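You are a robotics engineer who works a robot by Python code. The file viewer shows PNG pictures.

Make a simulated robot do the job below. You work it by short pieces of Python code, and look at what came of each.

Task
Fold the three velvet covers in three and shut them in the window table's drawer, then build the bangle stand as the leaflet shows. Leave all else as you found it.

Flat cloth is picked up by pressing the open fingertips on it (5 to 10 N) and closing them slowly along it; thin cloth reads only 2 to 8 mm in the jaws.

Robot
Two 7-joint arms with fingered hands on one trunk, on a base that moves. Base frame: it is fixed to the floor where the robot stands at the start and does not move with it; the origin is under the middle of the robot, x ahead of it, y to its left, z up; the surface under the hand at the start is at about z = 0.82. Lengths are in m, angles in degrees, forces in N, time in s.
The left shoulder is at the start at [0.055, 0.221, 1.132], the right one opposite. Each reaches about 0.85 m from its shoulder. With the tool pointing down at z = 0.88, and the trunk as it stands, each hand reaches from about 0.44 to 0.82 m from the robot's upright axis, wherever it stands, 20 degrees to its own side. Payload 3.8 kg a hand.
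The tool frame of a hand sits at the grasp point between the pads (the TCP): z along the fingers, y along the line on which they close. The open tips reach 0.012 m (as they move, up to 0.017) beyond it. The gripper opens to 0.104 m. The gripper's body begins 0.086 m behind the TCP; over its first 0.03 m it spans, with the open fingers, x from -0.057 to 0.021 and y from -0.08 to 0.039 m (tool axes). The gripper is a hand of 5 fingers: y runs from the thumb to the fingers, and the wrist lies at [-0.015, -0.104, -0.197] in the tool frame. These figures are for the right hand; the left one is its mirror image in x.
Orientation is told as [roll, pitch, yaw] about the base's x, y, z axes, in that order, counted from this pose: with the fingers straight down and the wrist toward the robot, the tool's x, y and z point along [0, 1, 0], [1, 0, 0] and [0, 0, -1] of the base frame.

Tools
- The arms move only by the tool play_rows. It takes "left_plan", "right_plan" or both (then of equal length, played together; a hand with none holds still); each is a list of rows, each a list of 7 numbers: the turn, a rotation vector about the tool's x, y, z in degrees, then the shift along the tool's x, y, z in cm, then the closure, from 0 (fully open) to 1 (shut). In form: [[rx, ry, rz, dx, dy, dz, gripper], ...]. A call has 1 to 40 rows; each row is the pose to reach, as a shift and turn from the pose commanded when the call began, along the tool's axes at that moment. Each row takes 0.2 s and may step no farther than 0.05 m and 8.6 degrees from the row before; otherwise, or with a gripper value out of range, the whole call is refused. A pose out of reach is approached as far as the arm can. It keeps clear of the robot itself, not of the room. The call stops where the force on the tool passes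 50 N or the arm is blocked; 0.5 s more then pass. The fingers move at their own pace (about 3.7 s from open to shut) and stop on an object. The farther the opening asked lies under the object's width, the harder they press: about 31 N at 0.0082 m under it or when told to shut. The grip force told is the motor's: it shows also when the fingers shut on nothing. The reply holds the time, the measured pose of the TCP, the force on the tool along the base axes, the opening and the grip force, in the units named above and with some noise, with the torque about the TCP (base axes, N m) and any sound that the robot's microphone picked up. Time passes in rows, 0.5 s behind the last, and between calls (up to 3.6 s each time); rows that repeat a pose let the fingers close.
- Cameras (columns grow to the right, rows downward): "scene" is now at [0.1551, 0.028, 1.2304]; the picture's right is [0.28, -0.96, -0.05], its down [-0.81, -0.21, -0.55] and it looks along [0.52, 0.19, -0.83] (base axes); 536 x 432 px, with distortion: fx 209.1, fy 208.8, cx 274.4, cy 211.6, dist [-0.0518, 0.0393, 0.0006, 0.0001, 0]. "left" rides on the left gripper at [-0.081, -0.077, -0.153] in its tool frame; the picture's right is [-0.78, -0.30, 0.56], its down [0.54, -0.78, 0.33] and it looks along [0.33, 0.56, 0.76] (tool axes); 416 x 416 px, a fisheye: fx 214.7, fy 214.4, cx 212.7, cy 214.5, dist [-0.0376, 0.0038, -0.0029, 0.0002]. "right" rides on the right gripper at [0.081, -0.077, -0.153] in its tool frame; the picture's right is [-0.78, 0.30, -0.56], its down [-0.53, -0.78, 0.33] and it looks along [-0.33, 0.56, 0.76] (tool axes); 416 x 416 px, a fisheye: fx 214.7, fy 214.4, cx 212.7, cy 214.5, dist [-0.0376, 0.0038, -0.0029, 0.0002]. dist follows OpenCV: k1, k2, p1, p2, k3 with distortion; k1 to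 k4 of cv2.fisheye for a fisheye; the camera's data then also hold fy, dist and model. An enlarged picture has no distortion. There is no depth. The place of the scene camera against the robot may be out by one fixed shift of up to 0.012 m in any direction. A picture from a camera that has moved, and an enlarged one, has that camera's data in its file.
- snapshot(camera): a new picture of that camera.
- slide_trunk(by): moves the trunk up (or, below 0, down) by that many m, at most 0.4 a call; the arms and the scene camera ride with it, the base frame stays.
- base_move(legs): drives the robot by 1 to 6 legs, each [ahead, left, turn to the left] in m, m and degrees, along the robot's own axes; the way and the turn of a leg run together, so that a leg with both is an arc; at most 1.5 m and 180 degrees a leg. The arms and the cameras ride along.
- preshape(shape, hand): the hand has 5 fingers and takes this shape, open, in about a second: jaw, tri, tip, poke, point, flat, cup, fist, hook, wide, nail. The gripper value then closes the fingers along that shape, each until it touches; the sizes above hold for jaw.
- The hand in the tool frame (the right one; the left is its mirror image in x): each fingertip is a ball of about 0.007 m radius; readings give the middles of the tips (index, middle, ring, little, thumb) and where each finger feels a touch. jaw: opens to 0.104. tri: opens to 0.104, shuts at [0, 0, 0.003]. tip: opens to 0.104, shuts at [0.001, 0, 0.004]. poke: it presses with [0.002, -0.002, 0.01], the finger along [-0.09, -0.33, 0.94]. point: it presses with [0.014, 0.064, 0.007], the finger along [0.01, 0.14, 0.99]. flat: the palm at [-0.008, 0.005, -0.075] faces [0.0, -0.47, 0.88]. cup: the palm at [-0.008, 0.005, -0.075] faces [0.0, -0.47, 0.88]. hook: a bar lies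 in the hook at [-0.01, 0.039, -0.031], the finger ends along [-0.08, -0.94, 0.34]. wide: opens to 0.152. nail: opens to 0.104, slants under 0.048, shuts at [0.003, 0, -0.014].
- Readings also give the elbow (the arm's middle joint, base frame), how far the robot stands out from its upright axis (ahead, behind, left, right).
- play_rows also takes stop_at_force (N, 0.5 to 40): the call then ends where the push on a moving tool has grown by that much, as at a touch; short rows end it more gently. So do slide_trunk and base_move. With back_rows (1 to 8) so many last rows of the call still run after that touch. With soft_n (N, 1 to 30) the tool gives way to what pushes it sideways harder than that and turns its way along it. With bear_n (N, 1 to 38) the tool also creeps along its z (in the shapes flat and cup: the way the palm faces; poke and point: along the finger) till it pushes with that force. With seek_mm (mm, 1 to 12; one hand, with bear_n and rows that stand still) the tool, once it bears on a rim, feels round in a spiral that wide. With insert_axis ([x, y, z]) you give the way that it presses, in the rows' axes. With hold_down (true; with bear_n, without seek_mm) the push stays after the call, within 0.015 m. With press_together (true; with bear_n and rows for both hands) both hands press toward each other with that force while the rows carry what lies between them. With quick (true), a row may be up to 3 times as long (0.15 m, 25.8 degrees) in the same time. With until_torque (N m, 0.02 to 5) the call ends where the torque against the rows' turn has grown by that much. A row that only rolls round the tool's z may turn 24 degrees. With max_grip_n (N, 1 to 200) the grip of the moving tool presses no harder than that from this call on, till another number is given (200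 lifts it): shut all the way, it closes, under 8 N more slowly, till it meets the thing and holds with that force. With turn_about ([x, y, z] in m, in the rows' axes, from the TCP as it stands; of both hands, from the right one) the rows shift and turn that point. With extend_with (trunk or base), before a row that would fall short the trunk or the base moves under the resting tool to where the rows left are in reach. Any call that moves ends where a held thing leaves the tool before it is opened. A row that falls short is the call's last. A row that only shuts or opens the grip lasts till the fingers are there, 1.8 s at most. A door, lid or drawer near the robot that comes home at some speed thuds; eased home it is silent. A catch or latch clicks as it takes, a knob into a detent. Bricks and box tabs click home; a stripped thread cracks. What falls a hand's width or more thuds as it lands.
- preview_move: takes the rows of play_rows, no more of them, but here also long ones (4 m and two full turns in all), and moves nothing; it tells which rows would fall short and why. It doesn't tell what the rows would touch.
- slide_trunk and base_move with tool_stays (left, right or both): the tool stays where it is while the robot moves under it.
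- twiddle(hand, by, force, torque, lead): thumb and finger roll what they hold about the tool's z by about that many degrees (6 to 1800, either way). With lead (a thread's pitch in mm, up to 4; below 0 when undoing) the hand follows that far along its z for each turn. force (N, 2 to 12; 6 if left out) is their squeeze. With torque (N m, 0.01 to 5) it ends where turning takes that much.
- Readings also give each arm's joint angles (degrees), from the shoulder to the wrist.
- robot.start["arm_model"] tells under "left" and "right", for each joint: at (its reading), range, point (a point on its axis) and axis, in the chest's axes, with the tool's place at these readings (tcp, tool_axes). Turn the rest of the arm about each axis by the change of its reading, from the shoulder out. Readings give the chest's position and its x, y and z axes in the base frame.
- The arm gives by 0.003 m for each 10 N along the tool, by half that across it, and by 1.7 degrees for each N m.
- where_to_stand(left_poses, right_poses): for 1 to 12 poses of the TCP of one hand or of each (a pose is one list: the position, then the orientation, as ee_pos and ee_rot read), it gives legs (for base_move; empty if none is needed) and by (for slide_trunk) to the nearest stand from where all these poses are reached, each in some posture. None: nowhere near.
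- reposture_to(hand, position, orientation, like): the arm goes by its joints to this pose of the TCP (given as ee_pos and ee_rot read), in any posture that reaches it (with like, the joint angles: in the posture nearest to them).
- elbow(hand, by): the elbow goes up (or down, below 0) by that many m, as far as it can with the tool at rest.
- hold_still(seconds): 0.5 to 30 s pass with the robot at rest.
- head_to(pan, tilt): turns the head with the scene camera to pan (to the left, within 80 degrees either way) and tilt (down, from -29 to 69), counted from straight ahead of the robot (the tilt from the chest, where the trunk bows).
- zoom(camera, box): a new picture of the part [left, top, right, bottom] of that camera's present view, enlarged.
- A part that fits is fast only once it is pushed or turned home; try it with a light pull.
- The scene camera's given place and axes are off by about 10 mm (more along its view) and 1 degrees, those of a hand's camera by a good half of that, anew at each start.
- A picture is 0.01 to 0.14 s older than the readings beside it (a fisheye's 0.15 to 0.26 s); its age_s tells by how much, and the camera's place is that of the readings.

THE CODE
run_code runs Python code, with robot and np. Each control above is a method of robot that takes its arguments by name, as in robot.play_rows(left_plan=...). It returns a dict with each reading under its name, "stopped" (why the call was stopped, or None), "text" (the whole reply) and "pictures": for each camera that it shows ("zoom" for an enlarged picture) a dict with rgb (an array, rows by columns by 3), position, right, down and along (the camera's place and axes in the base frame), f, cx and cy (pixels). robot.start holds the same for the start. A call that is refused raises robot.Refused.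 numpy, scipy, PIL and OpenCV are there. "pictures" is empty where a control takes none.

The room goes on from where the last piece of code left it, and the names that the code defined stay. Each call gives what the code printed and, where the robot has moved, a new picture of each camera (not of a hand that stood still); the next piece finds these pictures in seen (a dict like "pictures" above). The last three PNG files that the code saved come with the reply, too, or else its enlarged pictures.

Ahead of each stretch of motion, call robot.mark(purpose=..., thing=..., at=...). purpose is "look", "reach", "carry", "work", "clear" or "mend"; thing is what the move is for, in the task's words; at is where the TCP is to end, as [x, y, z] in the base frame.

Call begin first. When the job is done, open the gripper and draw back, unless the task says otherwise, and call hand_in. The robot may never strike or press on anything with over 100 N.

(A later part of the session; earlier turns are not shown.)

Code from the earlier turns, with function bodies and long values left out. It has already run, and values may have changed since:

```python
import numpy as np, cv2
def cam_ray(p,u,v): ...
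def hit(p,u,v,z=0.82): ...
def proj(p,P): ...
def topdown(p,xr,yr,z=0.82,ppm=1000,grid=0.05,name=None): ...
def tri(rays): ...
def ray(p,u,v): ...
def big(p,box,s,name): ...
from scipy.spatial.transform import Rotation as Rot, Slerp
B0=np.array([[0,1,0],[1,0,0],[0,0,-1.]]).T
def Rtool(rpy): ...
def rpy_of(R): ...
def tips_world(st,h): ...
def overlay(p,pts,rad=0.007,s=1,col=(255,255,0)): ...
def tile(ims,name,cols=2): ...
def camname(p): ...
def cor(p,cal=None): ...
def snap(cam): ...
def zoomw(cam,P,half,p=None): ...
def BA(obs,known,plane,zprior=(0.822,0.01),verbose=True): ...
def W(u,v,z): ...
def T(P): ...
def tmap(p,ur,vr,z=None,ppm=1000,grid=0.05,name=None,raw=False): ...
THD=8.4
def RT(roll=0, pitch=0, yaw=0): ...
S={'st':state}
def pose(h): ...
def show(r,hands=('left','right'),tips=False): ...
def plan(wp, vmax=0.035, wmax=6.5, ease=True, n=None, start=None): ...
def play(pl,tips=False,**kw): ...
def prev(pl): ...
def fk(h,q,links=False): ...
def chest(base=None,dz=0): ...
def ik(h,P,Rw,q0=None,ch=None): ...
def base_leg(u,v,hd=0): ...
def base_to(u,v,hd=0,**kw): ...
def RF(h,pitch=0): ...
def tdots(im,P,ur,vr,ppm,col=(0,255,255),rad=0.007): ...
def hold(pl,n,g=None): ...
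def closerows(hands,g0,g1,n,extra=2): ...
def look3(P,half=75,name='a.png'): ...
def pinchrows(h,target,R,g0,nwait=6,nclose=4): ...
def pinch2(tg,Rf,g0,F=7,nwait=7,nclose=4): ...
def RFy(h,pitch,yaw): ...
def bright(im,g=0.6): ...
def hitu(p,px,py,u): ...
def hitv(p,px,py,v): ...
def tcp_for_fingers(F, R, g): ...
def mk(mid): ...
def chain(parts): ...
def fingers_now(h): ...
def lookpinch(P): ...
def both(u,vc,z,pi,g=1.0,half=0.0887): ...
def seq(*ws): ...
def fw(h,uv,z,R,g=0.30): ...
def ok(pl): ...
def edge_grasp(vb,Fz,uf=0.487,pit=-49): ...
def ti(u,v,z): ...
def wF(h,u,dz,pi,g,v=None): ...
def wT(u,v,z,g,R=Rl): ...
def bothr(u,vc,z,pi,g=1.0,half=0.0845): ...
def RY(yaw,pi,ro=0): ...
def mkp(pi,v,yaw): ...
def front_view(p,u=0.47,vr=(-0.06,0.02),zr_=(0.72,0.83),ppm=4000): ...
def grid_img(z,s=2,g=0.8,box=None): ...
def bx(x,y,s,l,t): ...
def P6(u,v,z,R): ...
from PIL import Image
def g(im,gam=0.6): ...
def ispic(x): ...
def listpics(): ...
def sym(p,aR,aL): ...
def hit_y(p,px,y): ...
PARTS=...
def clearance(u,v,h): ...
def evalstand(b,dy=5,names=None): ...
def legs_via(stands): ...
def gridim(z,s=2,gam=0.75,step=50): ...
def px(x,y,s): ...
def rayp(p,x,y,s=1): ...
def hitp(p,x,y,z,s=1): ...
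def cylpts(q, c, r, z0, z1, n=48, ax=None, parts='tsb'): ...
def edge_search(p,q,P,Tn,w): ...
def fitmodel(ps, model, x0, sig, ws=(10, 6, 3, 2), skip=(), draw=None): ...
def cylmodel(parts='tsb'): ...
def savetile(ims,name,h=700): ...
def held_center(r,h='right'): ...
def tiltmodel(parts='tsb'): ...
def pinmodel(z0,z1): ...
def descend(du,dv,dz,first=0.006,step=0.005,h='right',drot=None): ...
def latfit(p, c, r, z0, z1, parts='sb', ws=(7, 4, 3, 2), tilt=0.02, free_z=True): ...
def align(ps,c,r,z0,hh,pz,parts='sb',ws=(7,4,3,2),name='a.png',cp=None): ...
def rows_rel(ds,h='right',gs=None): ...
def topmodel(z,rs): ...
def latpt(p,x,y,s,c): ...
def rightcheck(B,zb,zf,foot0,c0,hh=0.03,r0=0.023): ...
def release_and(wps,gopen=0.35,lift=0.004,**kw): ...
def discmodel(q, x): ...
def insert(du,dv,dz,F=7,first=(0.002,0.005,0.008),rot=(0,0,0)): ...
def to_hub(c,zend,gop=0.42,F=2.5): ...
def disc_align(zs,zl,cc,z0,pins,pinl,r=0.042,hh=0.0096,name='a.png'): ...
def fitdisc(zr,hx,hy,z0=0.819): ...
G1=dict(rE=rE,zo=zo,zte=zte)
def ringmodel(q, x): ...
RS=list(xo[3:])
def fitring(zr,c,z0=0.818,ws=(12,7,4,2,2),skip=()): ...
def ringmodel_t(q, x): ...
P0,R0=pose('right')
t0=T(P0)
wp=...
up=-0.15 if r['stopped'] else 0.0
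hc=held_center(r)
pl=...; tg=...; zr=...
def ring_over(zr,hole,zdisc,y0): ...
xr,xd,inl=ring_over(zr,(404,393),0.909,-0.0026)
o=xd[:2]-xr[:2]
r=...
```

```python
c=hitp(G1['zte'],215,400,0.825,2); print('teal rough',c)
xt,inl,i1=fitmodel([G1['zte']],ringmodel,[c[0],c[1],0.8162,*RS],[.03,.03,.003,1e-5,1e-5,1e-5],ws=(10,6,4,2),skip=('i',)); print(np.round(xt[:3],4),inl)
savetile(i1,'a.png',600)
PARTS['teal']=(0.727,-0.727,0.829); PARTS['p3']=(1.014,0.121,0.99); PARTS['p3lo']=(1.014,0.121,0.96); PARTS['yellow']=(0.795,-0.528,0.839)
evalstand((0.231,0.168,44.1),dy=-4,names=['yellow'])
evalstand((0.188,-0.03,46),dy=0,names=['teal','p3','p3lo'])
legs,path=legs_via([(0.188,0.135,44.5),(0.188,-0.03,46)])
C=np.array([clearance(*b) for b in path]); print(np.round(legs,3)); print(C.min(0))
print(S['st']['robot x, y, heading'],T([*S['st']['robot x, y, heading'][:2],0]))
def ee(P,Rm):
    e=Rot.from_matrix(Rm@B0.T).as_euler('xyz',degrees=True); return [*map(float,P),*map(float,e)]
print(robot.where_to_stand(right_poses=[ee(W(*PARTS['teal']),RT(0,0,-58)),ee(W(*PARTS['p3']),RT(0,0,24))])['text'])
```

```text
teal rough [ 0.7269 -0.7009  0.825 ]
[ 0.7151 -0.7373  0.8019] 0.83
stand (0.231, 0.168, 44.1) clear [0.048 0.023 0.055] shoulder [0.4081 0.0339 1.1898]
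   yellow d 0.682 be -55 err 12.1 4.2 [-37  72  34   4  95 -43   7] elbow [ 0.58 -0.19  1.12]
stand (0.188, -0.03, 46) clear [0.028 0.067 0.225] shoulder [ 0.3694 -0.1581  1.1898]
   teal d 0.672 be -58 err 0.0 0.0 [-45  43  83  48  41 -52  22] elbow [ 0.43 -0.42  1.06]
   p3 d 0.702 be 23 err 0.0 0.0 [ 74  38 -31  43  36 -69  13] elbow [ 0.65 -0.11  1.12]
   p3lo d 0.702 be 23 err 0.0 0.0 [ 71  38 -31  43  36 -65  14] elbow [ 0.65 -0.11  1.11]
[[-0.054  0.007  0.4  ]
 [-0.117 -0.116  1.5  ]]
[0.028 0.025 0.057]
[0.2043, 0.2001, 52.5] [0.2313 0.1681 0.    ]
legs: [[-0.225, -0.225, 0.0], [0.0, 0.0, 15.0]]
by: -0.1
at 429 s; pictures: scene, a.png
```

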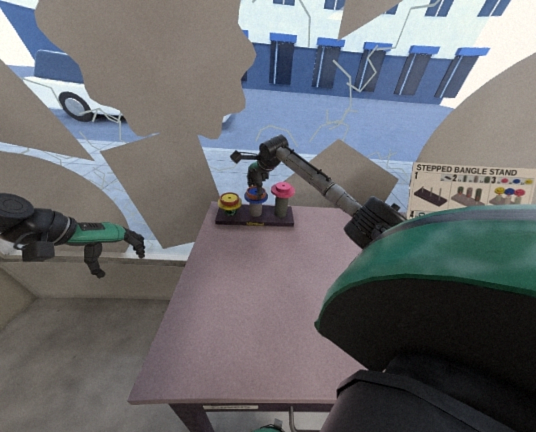

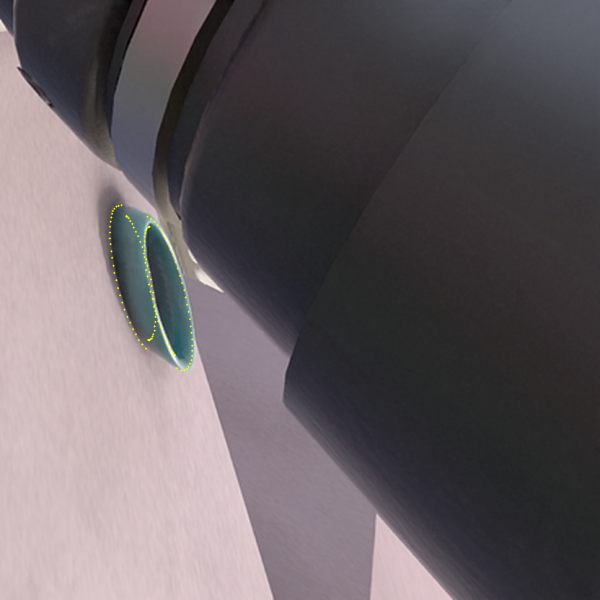

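```python
P0,R0=pose('right'); t0=T(P0)
robot.mark(purpose='clear',thing='orange ring on the blue disc',at=W(t0[0],t0[1],0.965).tolist())
r=play({'right_plan':[[0,0,0,0,0,-0.1,1.0],[0,0,0,0,0,-0.1,0.16]]})
wp={'right':[(W(t0[0]-0.001,t0[1],0.964),R0,0.15),(W(0.945,0.19,0.985),RT(0,0,18),0.15),(W(0.83,-0.07,0.96),RT(0,0,-12),0.15),(W(0.765,-0.36,0.91),RT(0,0,-45),0.14),(W(0.741,-0.539,0.872),RT(0,0,-60),0.14)]}
pl=plan(wp,vmax=0.045,wmax=7.5)
if r['right_grip_width']>0.078 and ok(pl):
    robot.mark(purpose='reach',thing='teal ring',at=W(0.722,-0.725,0.83).tolist())
    r=play(pl); print(r['chest position'],T(r['right_elbow']))
    legs,path=legs_via([(0.190,0.135,44.5),(0.190,-0.03,46)])
    C=np.array([clearance(*b) for b in path]); print(C.min(0))
    if r['stopped'] is None and abs(r['chest position'][2]-1.192)<0.01 and C.min()>0.02:
        r=robot.base_move(legs=legs); show(r)
        x,y,h=r['robot x, y, heading']; b=(*T([x,y,0])[:2],h-THD); print('base',b,clearance(*b))
        zr=zoomw('right',W(0.722,-0.725,0.826),62); Image.fromarray(gridim(zr)).save('a.png')
```

```text
t 430.5 stopped: None
  right uvz [1.0124 0.2182 0.9321] rpy [-0.4 -0.1 21.6] F [-0.1, 0.1, -0.5] w 0.0878 g 0.0 q [46.4, 55.0, -23.4, 73.6, 43.8, -68.2, 22.9]
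  > right joints allow a turn about the tool's z of: [90.0, -60.0]
  > stops so far: 1
preview 23 rows: every row is in reach
t 435.6 stopped: None
  right uvz [ 0.7443 -0.5403  0.8707] rpy [  0.2   0.  -59.6] F [-0.4, 0.4, -0.3] w 0.0886 g 0.1 q [74.4, 124.9, -126.0, 56.2, 111.1, -23.7, 36.9]
  > right joints allow a turn about the tool's z of: [50.0, -40.0]
  > stops so far: 1
[0.199, 0.1958, 1.1942] [ 0.482  -0.2481  1.2279]
[0.026 0.025 0.057]
t 438.2 stopped: None
  left uvz [0.6579 0.3525 0.8895] rpy [ -0.1  -0.2 -38.1] F [0.1, -0.3, -0.4] w 0.0731 g 0.2 q [74.3, -3.2, -55.3, 35.0, 80.1, -69.7, -58.7]
  right uvz [ 0.728  -0.7183  0.8718] rpy [  0.    0.  -57.7] F [-0.3, 0.3, -0.4] w 0.0886 g 0.1 q [74.2, 124.9, -126.0, 56.4, 110.9, -23.5, 37.4]
  > stops so far: 1
base (np.float64(0.1882198390785547), np.float64(-0.03901425607701596), 46.2) [0.028 0.067 0.231]
at 438 s; pictures: scene, right, left, a.png
```

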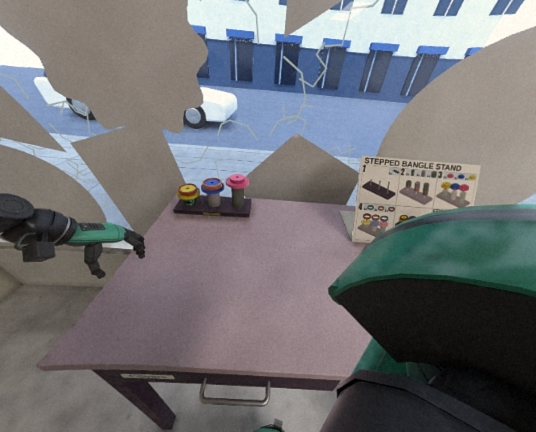

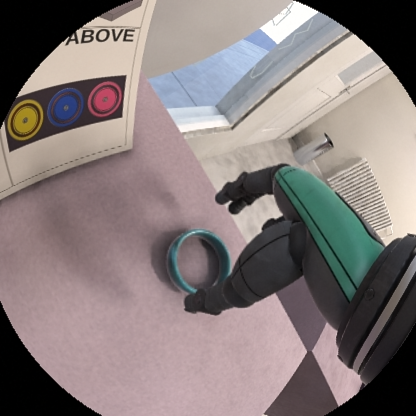

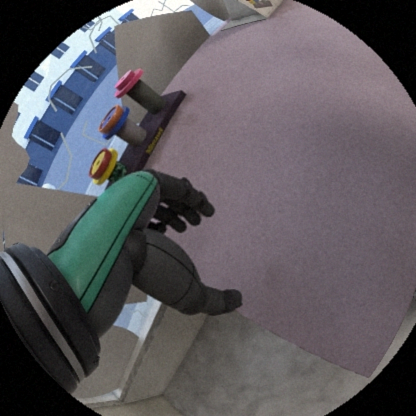

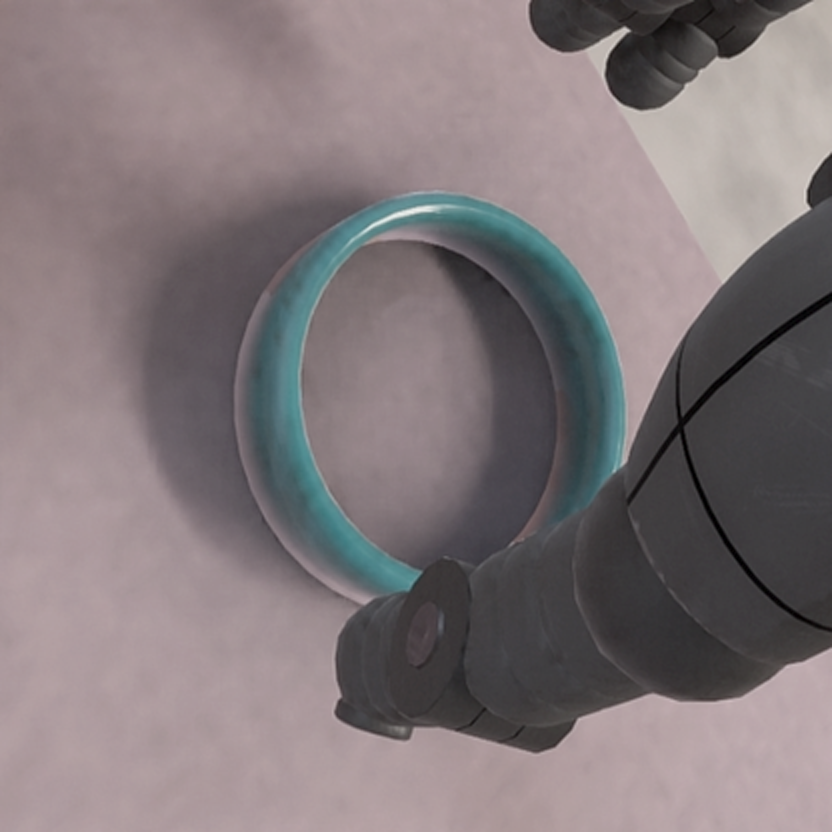

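```python
c=hitp(zr,432,402,0.825,2); print(c)
xt,i1=fitring(zr,c,0.815,ws=(12,7,4,2,2)); savetile(i1,'a.png',700)
print('table edge',hitp(zr,590,60,0.816,2),hitp(zr,720,280,0.816,2))
R1=RT(0,0,24); 
wp={'right':[(W(xt[0],xt[1],0.829),pose('right')[1],0.2),(W(0.725,-0.70,0.87),RT(0,0,-57),1),(W(0.76,-0.45,0.93),RT(0,0,-35),1),(W(0.87,-0.12,0.99),RT(0,0,2),1),(W(1.0,0.11,1.01),R1,1),(W(1.014,0.121,0.987),R1,1),(W(1.014,0.121,0.958),R1,1)]}
ok(plan(wp,vmax=0.045,wmax=7.5))
```

```text
[ 0.7176 -0.7228  0.825 ]
ring [ 0.718  -0.7233  0.8186] 0.93
table edge [ 0.7563 -0.8062  0.816 ] [ 0.6996 -0.8067  0.816 ]
Traceback (most recent call last):
  File "code178", line 7, in <module>
    ok(plan(wp,vmax=0.045,wmax=7.5))
    ~~^^^^^^^^^^^^^^^^^^^^^^^^^^^^^^
  File "code65", line 3, in ok
    r=robot.preview_move(**pl); t=r['text'].split('\n')[0]; print('preview',len(list(pl.values())[0]),'rows:',t); return t.startswith('every row is in reach')
Refused: the rows must be a list of 1 to 40 entries
at 438 s; pictures: a.png
```

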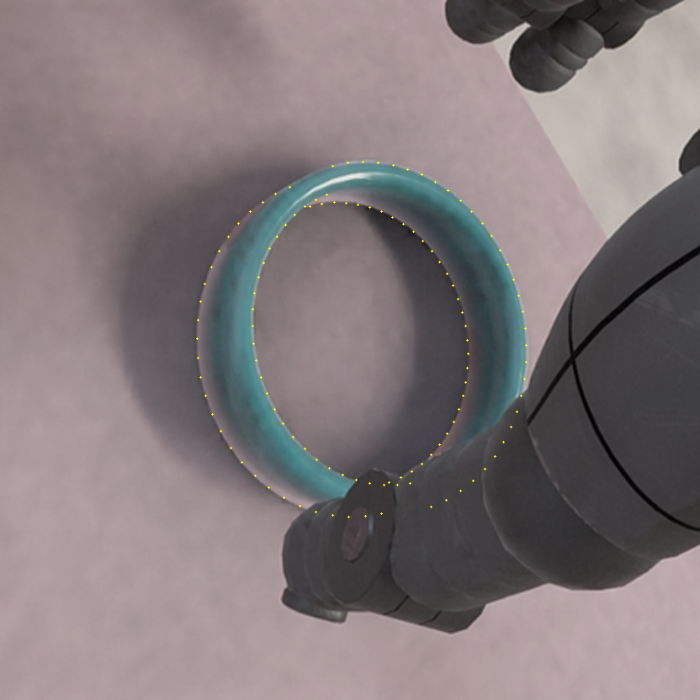

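```python
wp={'right':[(W(0.7183,-0.722,0.832),pose('right')[1],None),(W(0.72,-0.70,0.87),RT(0,0,-57),None),(W(0.76,-0.45,0.93),RT(0,0,-35),None),(W(0.87,-0.12,0.99),RT(0,0,2),None),(W(1.0,0.11,1.01),R1,None),(W(1.014,0.121,0.987),R1,None),(W(1.014,0.121,0.958),R1,None)]}
if ok(plan(wp,vmax=0.045,wmax=7.5)):
    r=to_hub((0.7183,-0.722),0.8332,gop=0.17)
    up=-0.15 if r['stopped'] else 0.0
    r=play({'right_plan':[[0,0,0,0,0,up,1.0]]*4},tips=True,max_grip_n=10)
    hc=held_center(r); print(hc)
    zr=zoomw('right',W(0.718,-0.722,0.828),55); Image.fromarray(gridim(zr)).save('a.png')
```

```text
preview 26 rows: every row is in reach
preview 13 rows: every row is in reach
t 441.1 stopped: None
  right uvz [ 0.7179 -0.7236  0.8319] rpy [  0.1  -0.  -57.7] F [-0.3, 0.3, -0.4] w 0.0864 g 0.1 q [83.0, 123.3, -134.7, 52.6, 110.5, -20.7, 36.3]
    tips [[0.0093, 0.0507, 0.0035], [-0.0086, 0.0499, 0.0043], [-0.0247, -0.0079, -0.0548], [-0.0356, -0.0078, -0.0618], [-0.0004, -0.0515, 0.0027]]
  > right joints allow a turn about the tool's z of: [40.0, -10.0]
  > stops so far: 1
t 443.9 stopped: None
  right uvz [ 0.7179 -0.7232  0.8314] rpy [  0.1  -0.1 -57.7] F [-0.4, 0.3, 0.2] w 0.0626 g 9.7 q [82.8, 123.2, -134.8, 52.8, 110.3, -20.5, 36.8]
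    tips [[0.0085, 0.0382, 0.0042], [-0.0086, 0.0398, 0.0039], [-0.0249, -0.0055, -0.065], [-0.0368, -0.0058, -0.0699], [-0.0003, -0.0393, 0.0033]]
  > left_mean force: [-0.44, -0.39, -0.08]
  > right_mean force: [-0.31, 0.22, -0.17]
  > right_touch: [[0.0071, 0.0335, 0.0042], [-0.0078, 0.0347, 0.0044], -, -, [-0.0002, -0.0338, 0.0033]]
  > right joints allow a turn about the tool's z of: [40.0, -10.0]
  > stops so far: 1
[-0.0031  0.0006  0.0345]
at 444 s; pictures: scene, right, a.png
```

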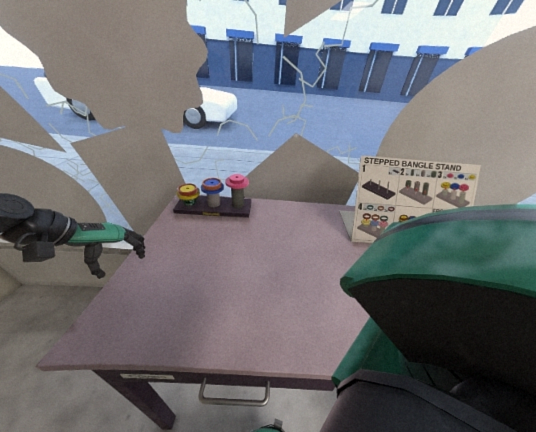

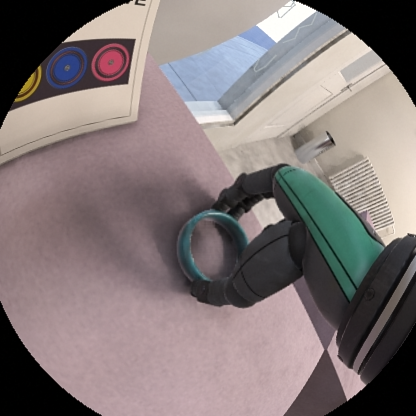

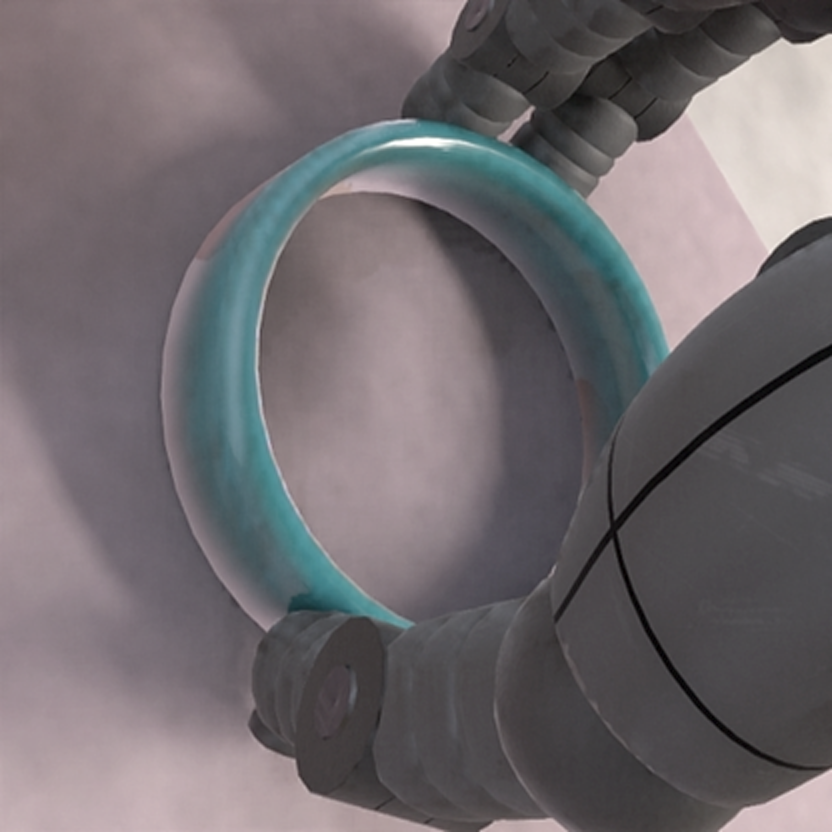

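```python
below=0.013; R1=RT(0,0,24); zt_=0.9635+0.012+below
tg=W(1.012,0.1205,zt_)-R1@np.array([-0.001,0.0004,0]); t=T(tg)
pl=plan({'right':[(W(0.718,-0.705,0.87),RT(0,0,-57),1.0),(W(0.75,-0.45,0.93),RT(0,0,-35),1.0),(W(0.865,-0.12,0.99),RT(0,0,2),1.0),(W(t[0]-0.012,t[1]-0.012,zt_+0.022),R1,1.0),(W(t[0],t[1],zt_+0.009),R1,1.0),(tg,R1,1.0)]},vmax=0.042,wmax=7)
if ok(pl):
    robot.mark(purpose='carry',thing='teal ring round the pink hub',at=W(t[0],t[1],0.95+below).tolist())
    r=play(pl,tips=True); print(held_center(r),r['chest position'])
    c=W(1.0218,0.1197,0.97)
    zs=zoomw('scene',c,26); zl=zoomw('left',c,32); zr=zoomw('right',W(1.012,0.12,0.97),55)
    H3=dict(zr=zr,zs=zs,zl=zl,st=r)
    savetile([gridim(zs),gridim(zl)],'c.png',700); Image.fromarray(gridim(zr)).save('b.png')
```

```text
preview 25 rows: every row is in reach
t 450.1 stopped: None
  right uvz [1.0121 0.122  0.9899] rpy [-0.1  0.1 23.9] F [-0.6, 0.6, -0.4] w 0.0626 g 10.5 q [71.9, 38.1, -28.6, 45.7, 34.8, -69.7, 12.9]
    tips [[0.0085, 0.0382, 0.0042], [-0.0086, 0.0398, 0.0039], [-0.0247, -0.0036, -0.0666], [-0.0368, -0.0058, -0.0699], [-0.0003, -0.0393, 0.0033]]
  > right_touch: [[0.0066, 0.0327, 0.0037], [-0.0084, 0.0352, 0.0044], -, -, [-0.0012, -0.0341, 0.0032]]
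  > right joints allow a turn about the tool's z of: [50.0, -30.0]
  > stops so far: 1
[-0.0065  0.0004  0.0349] [0.1878, -0.0057, 1.1946]
at 450 s; pictures: scene, right, c.png, b.png
```

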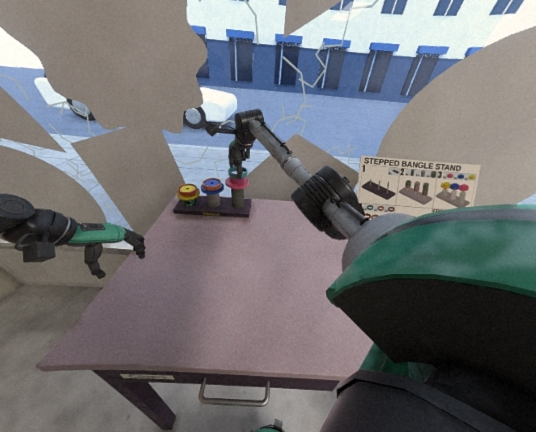

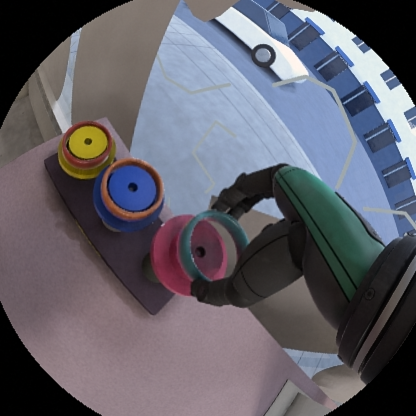

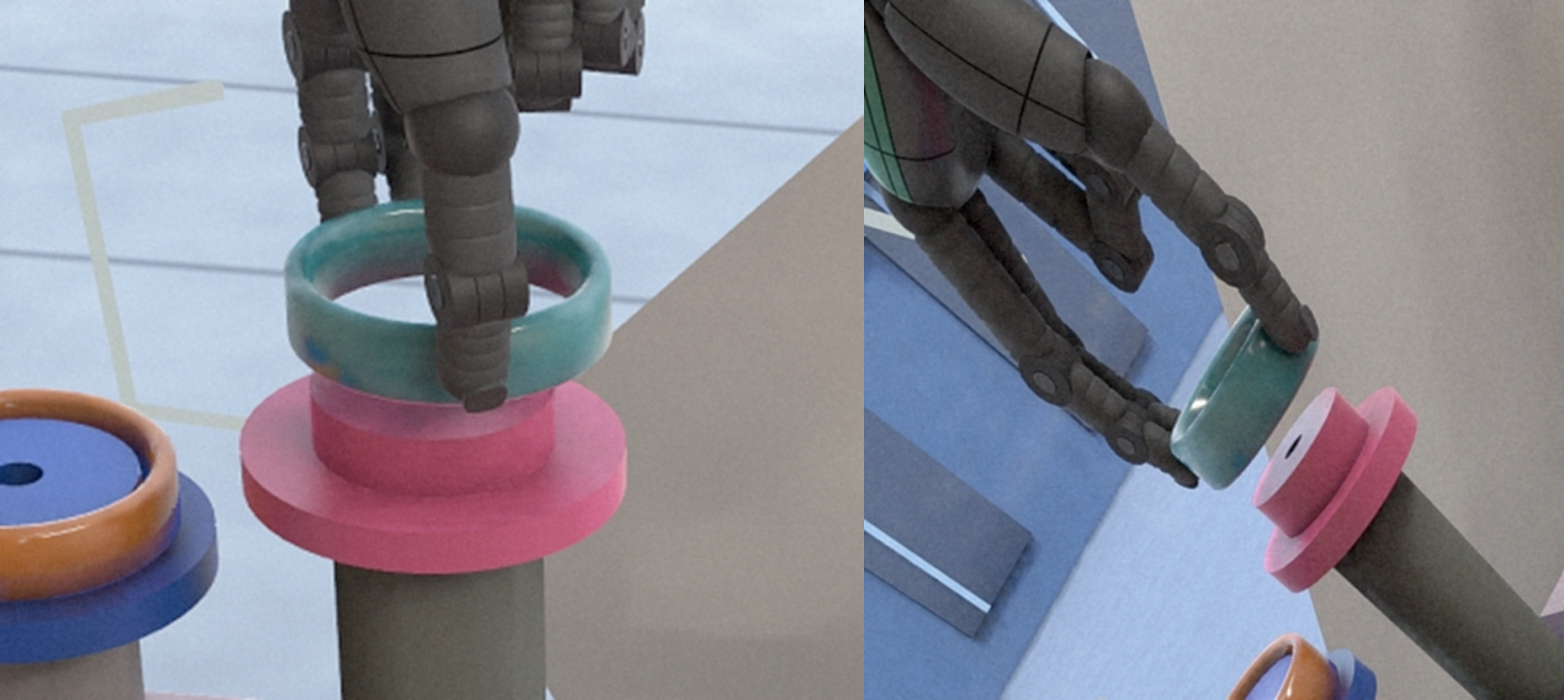

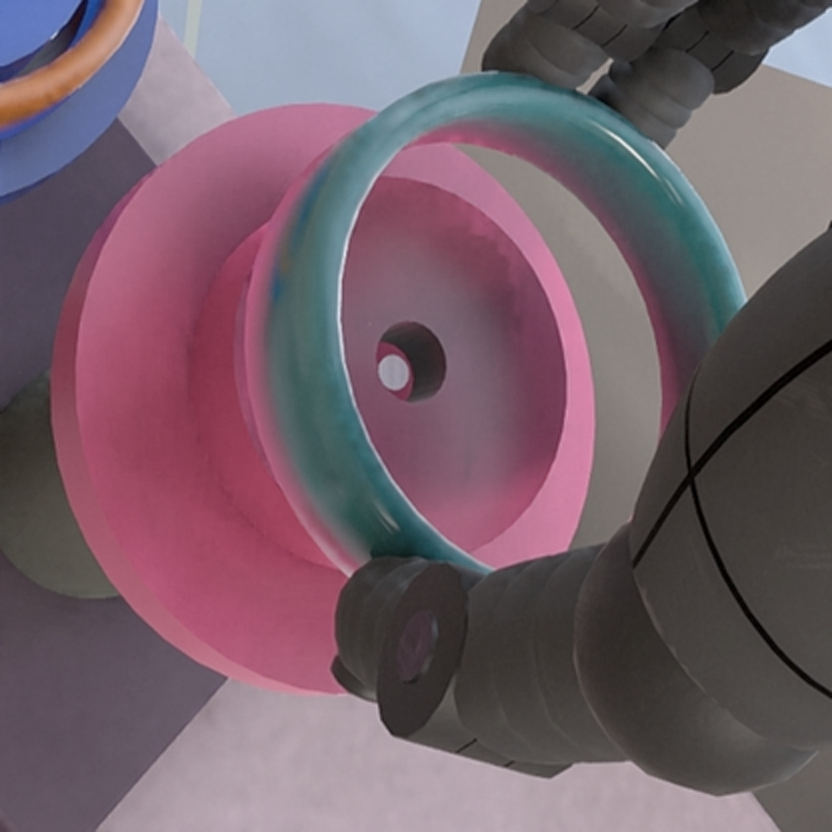

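```python
def ring_over(zr,hole,zdisc,y0,x0=0.0005):
    P0,R0=pose('right'); c=T(P0+R0@np.array([x0,y0+0.002,0.0035]))
    xr,inl,i1=fitmodel([zr],ringmodel_t,[c[0],c[1],c[2],0,0,0.032],[.004,.004,.002,.08,.08,1e-5],ws=(14,9,5,3,2)); print('ring',np.round(xr,4),inl)
    xd,i2=fitdisc(zr,*hole,zdisc); print('disc-ring mm',np.round((xd[:2]-xr[:2])*1000,1),'tilt deg',np.round(np.degrees(xr[3:5]),1))
    savetile(i1+i2,'b.png',700); return xr,xd,inl
xr,xd,inl=ring_over(zr,(411,361),0.939,0.0004,-0.002)
```

```text
ring [ 1.0173  0.1179  0.9833 -0.0143 -0.0082  0.032 ] 0.86
disc [1.0145 0.1223 0.9418] 0.91
disc-ring mm [-2.8  4.4] tilt deg [-0.8 -0.5]
at 450 s; pictures: b.png
```

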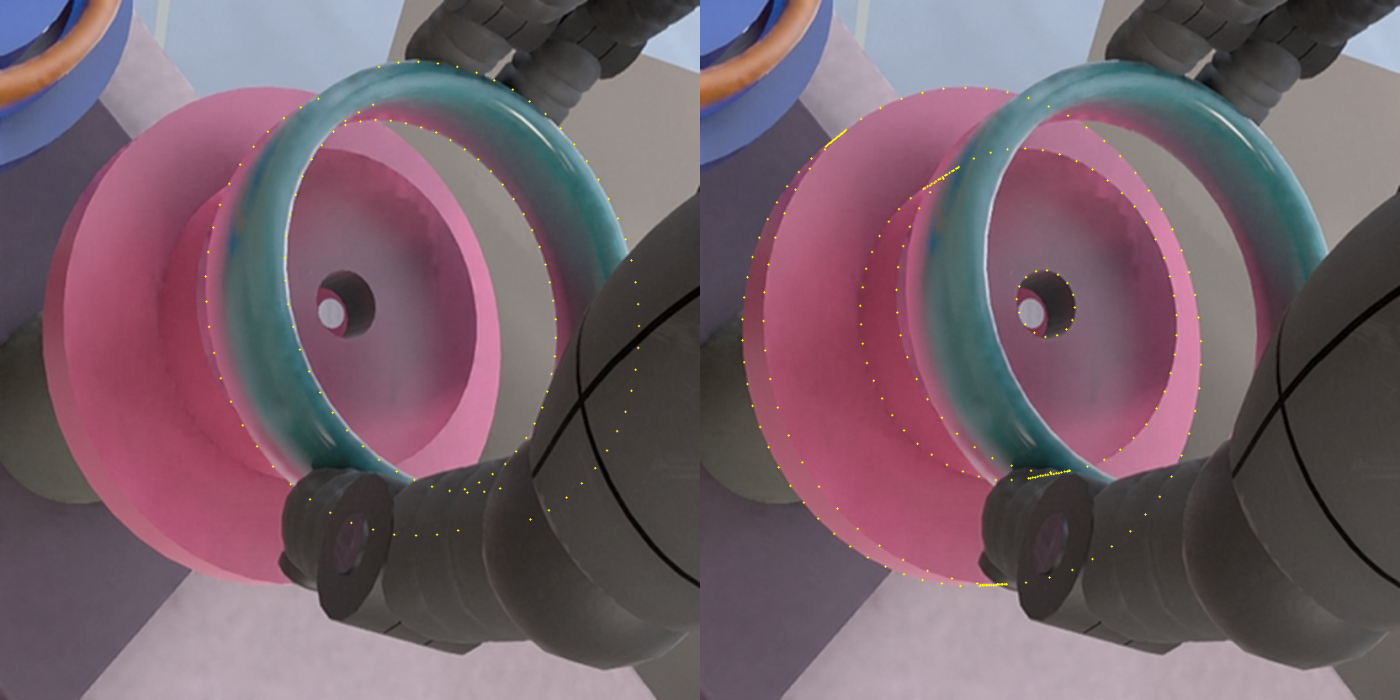

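```python
r=insert(-0.0016,0.0035,0.030,F=3.5)
c=W(1.0218,0.1197,0.955)
zs=zoomw('scene',c,28); zl=zoomw('left',c,32)
savetile([gridim(zs),gridim(zl)],'a.png')
```

```text
preview 8 rows: every row is in reach
t 452.4 stopped: stopped in row 8 (right hand): the force on the tool changed by as much as was asked; the commanded pose now lies on the row's line, as far along as the tool got
  right uvz [1.0109 0.1257 0.965 ] rpy [ 0.  -0.1 23.9] F [-0.2, 0.6, 1.2] w 0.0623 g 10.0 q [69.5, 37.4, -28.4, 45.4, 34.4, -67.0, 13.7]
    tips [[0.0085, 0.0382, 0.0042], [-0.0086, 0.0398, 0.0039], [-0.0247, -0.0036, -0.0666], [-0.0368, -0.0058, -0.0699], [-0.0003, -0.0393, 0.0033]]
  > right_touch: [[0.0068, 0.0337, 0.0037], [-0.0087, 0.0348, 0.004], -, -, [-0.0023, -0.034, 0.003]]
  > right joints allow a turn about the tool's z of: [50.0, -30.0]
  > stops so far: 1
  > stopped in row 8 (right hand): the force on the tool changed by as much as was asked; the commanded pose now lies on the row's line, as far along as the tool got
at 452 s; pictures: scene, right, a.png
```

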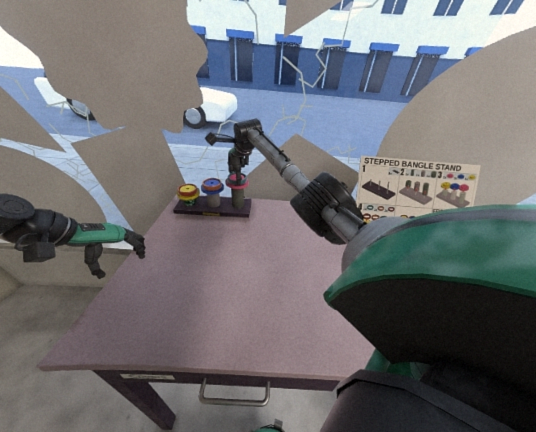

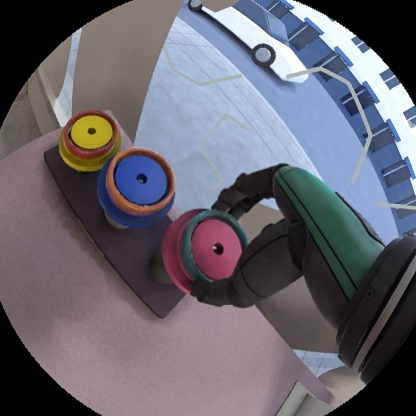

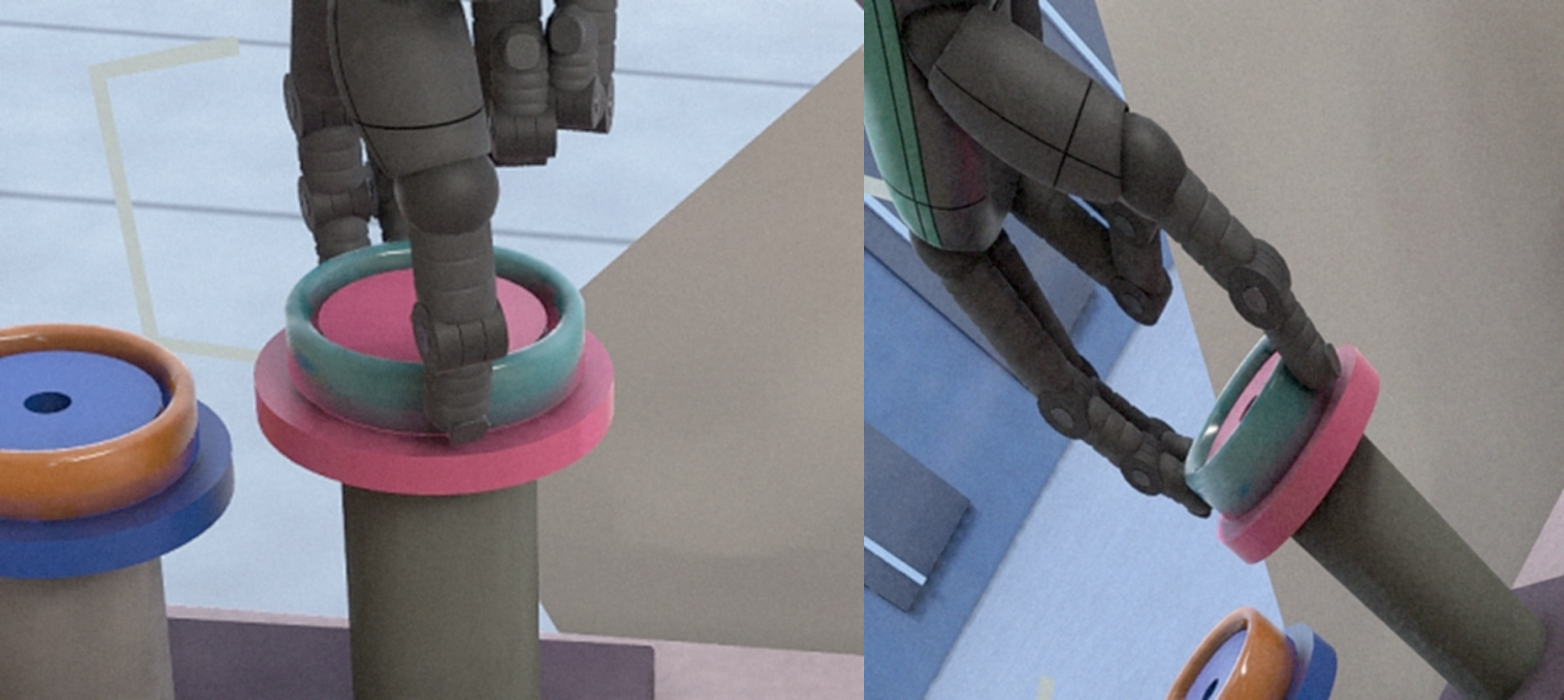

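```python
P0,R0=pose('right'); t0=T(P0)
tg=W(0.80,0.02,1.02)
robot.mark(purpose='clear',thing='finished bangle stand',at=tg.tolist())
r=play({'right_plan':[[0,0,0,0,0,-0.1,1.0],[0,0,0,0,0,-0.1,0.16]]})
Pl,Rl=pose('left'); tl=T(Pl)
pl=plan({'right':[(W(t0[0]-0.002,t0[1],0.998),R0,0.12),(W(0.95,0.095,1.025),RT(0,0,24),0.05),(tg,RT(0,0,24),0.0)],
         'left':[(W(tl[0]-0.005,tl[1]+0.002,tl[2]+0.01),Rl,0.2),(W(tl[0]-0.02,tl[1]+0.01,tl[2]+0.03),Rl,0.1),(W(tl[0]-0.05,tl[1]+0.02,tl[2]+0.05),Rl,0.0)]},vmax=0.035)
if r['right_grip_width']>0.078 and ok(pl):
    r=play(pl)
    c=W(1.018,0.215,0.905)
    zs=zoomw('scene',c,48); zl=zoomw('left',c,52); zr=zoomw('right',W(1.01,0.215,0.91),75)
    Image.fromarray(gridim(zs,2.2,0.85)).save('a.png'); savetile([gridim(zl),gridim(zr)],'b.png',832)
    zd=zoomw('scene',W(0.46,0.035,0.75),130); zd2=overlay(cor(zd),[W(0.436,-0.03,0.749),W(0.436,0.10,0.749)],0.005,s=2); Image.fromarray(g(zd2,0.7)).save('c.png')
```

```text
t 454.0 stopped: None
  right uvz [1.011  0.1258 0.9655] rpy [-0.   0.1 23.9] F [-0.4, 0.2, -0.3] w 0.0882 g 0.1 q [69.7, 37.4, -28.4, 45.1, 34.4, -67.1, 13.6]
  > right joints allow a turn about the tool's z of: [40.0, -30.0]
  > stops so far: 1
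preview 11 rows: every row is in reach
t 456.7 stopped: None
  right uvz [0.7989 0.0195 1.0199] rpy [ 0.2  0.1 23.9] F [-0.3, 0.3, -0.3] w 0.1001 g 0.0 q [9.2, 70.8, 10.1, 120.7, 52.4, -85.9, 45.8]
  left uvz [0.6083 0.3705 0.9403] rpy [ -0.1  -0.1 -38.2] F [-0.6, 0.0, -0.3] w 0.1018 g 0.0 q [72.4, 11.5, -55.6, 58.8, 82.3, -75.5, -48.5]
  > left joints allow a turn about the tool's z of: [30.0, -160.0]
  > right joints allow a turn about the tool's z of: [50.0, -200.0]
  > stops so far: 1
at 457 s; pictures: scene, right, left, a.png, b.png, c.png
```

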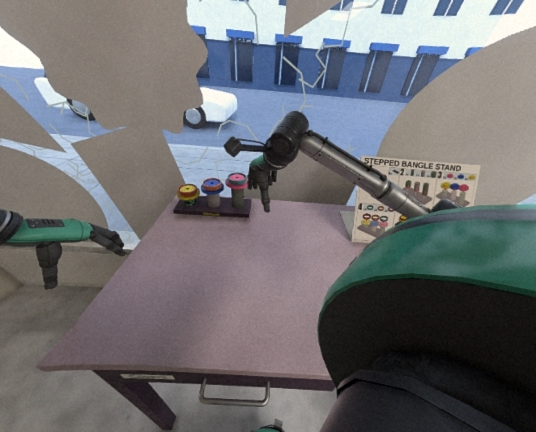

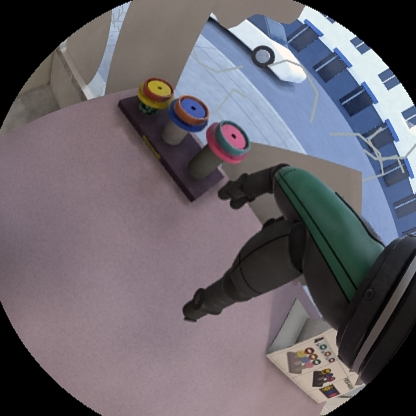

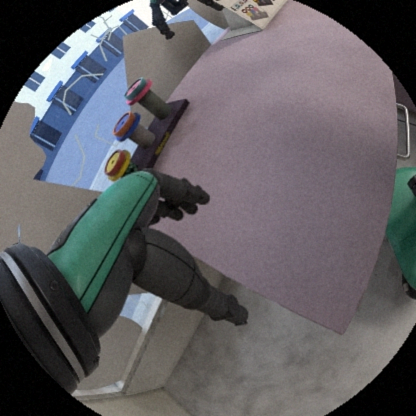

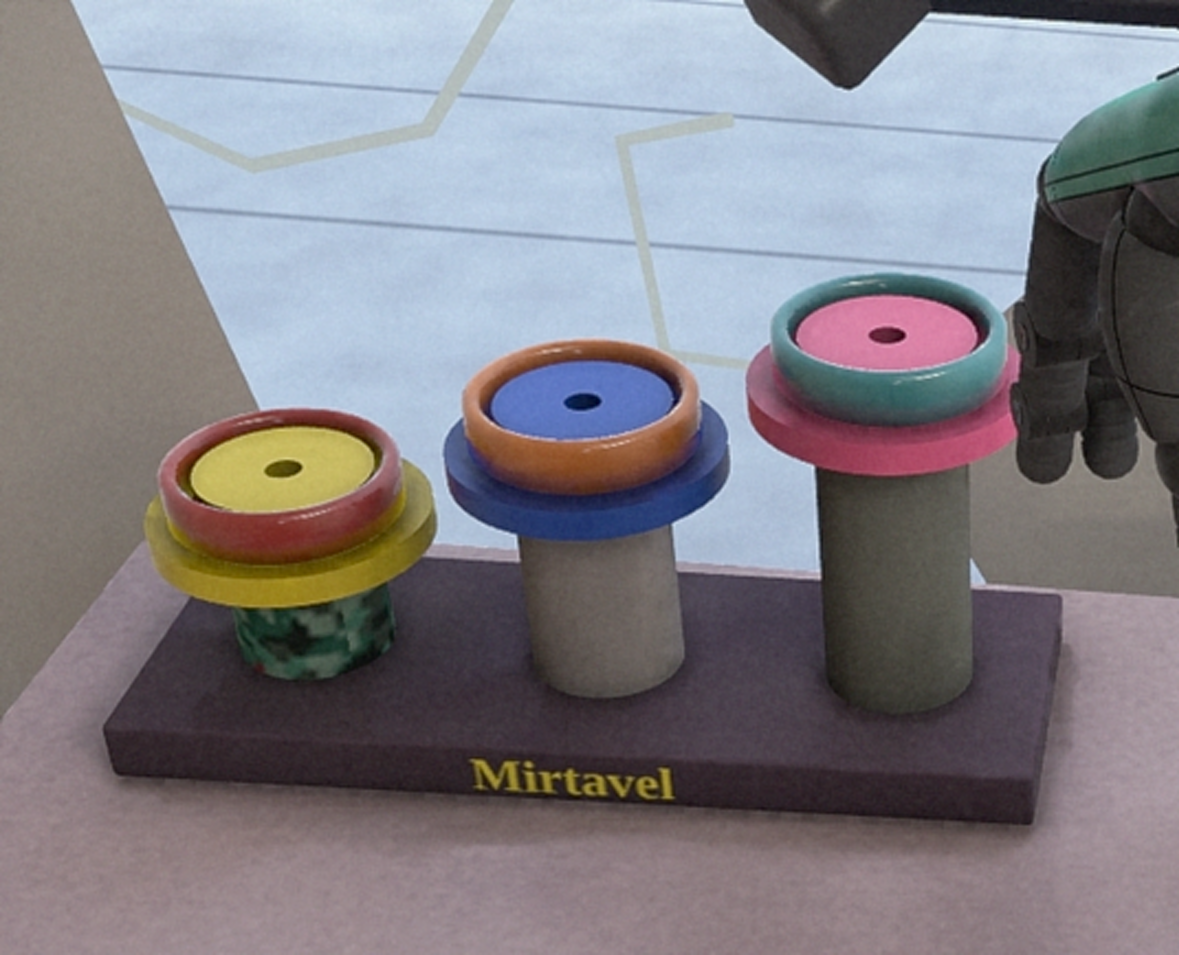

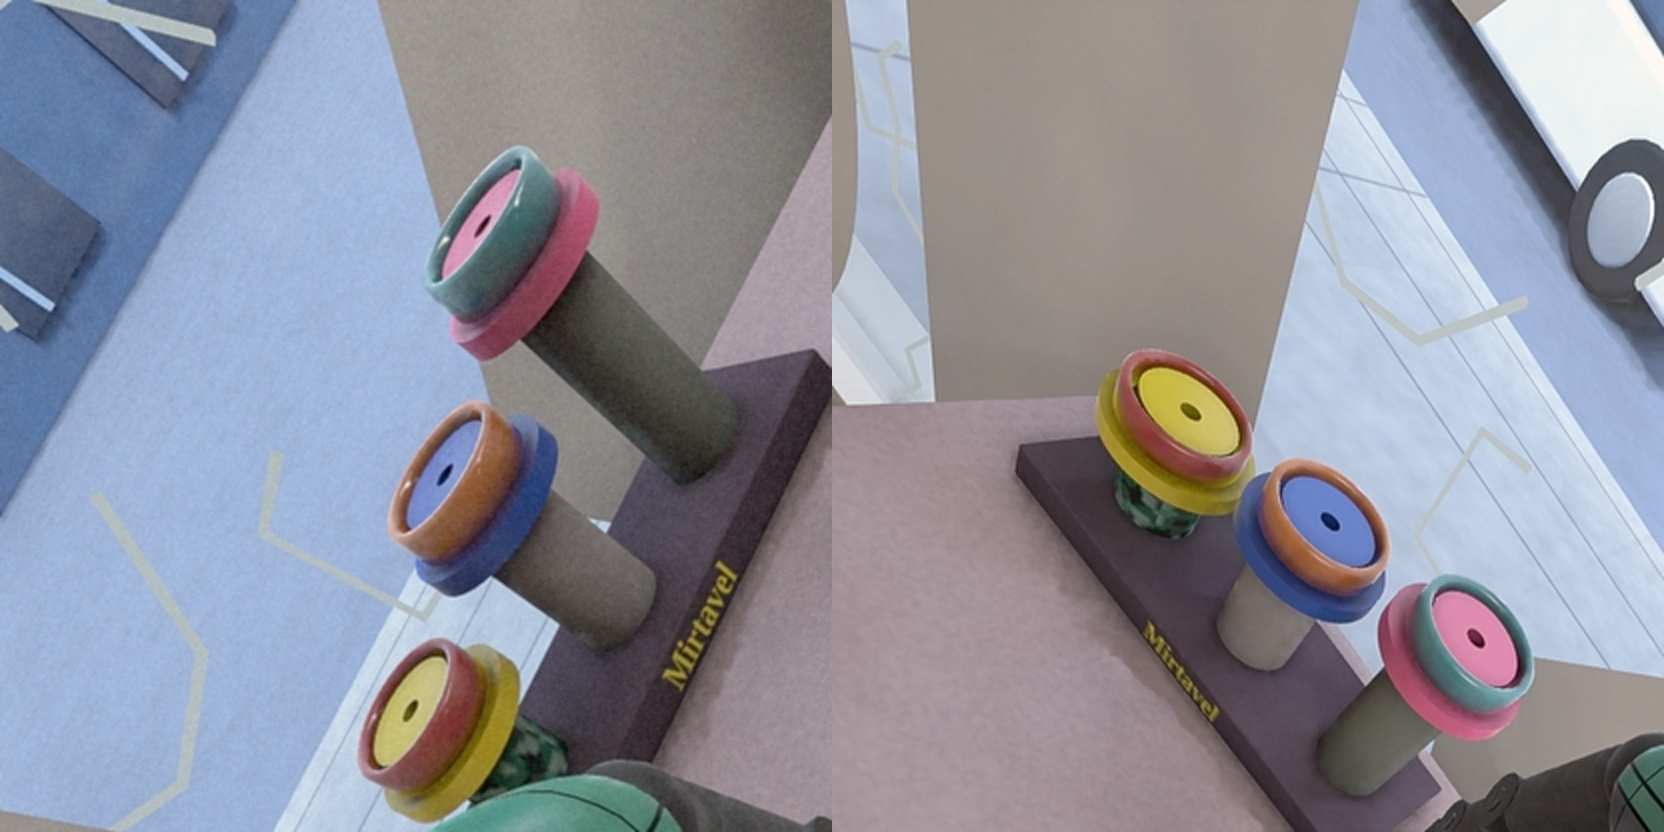

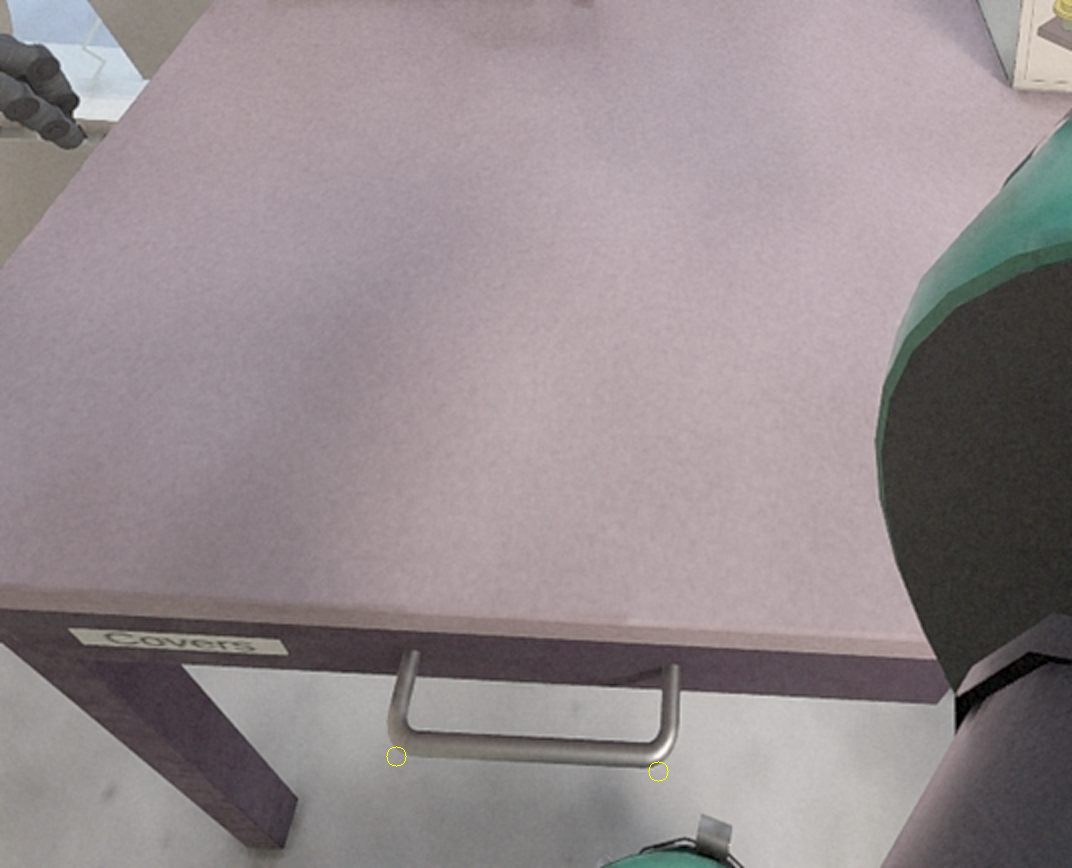

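Request:
hand_in()

```text
Handed in.
```

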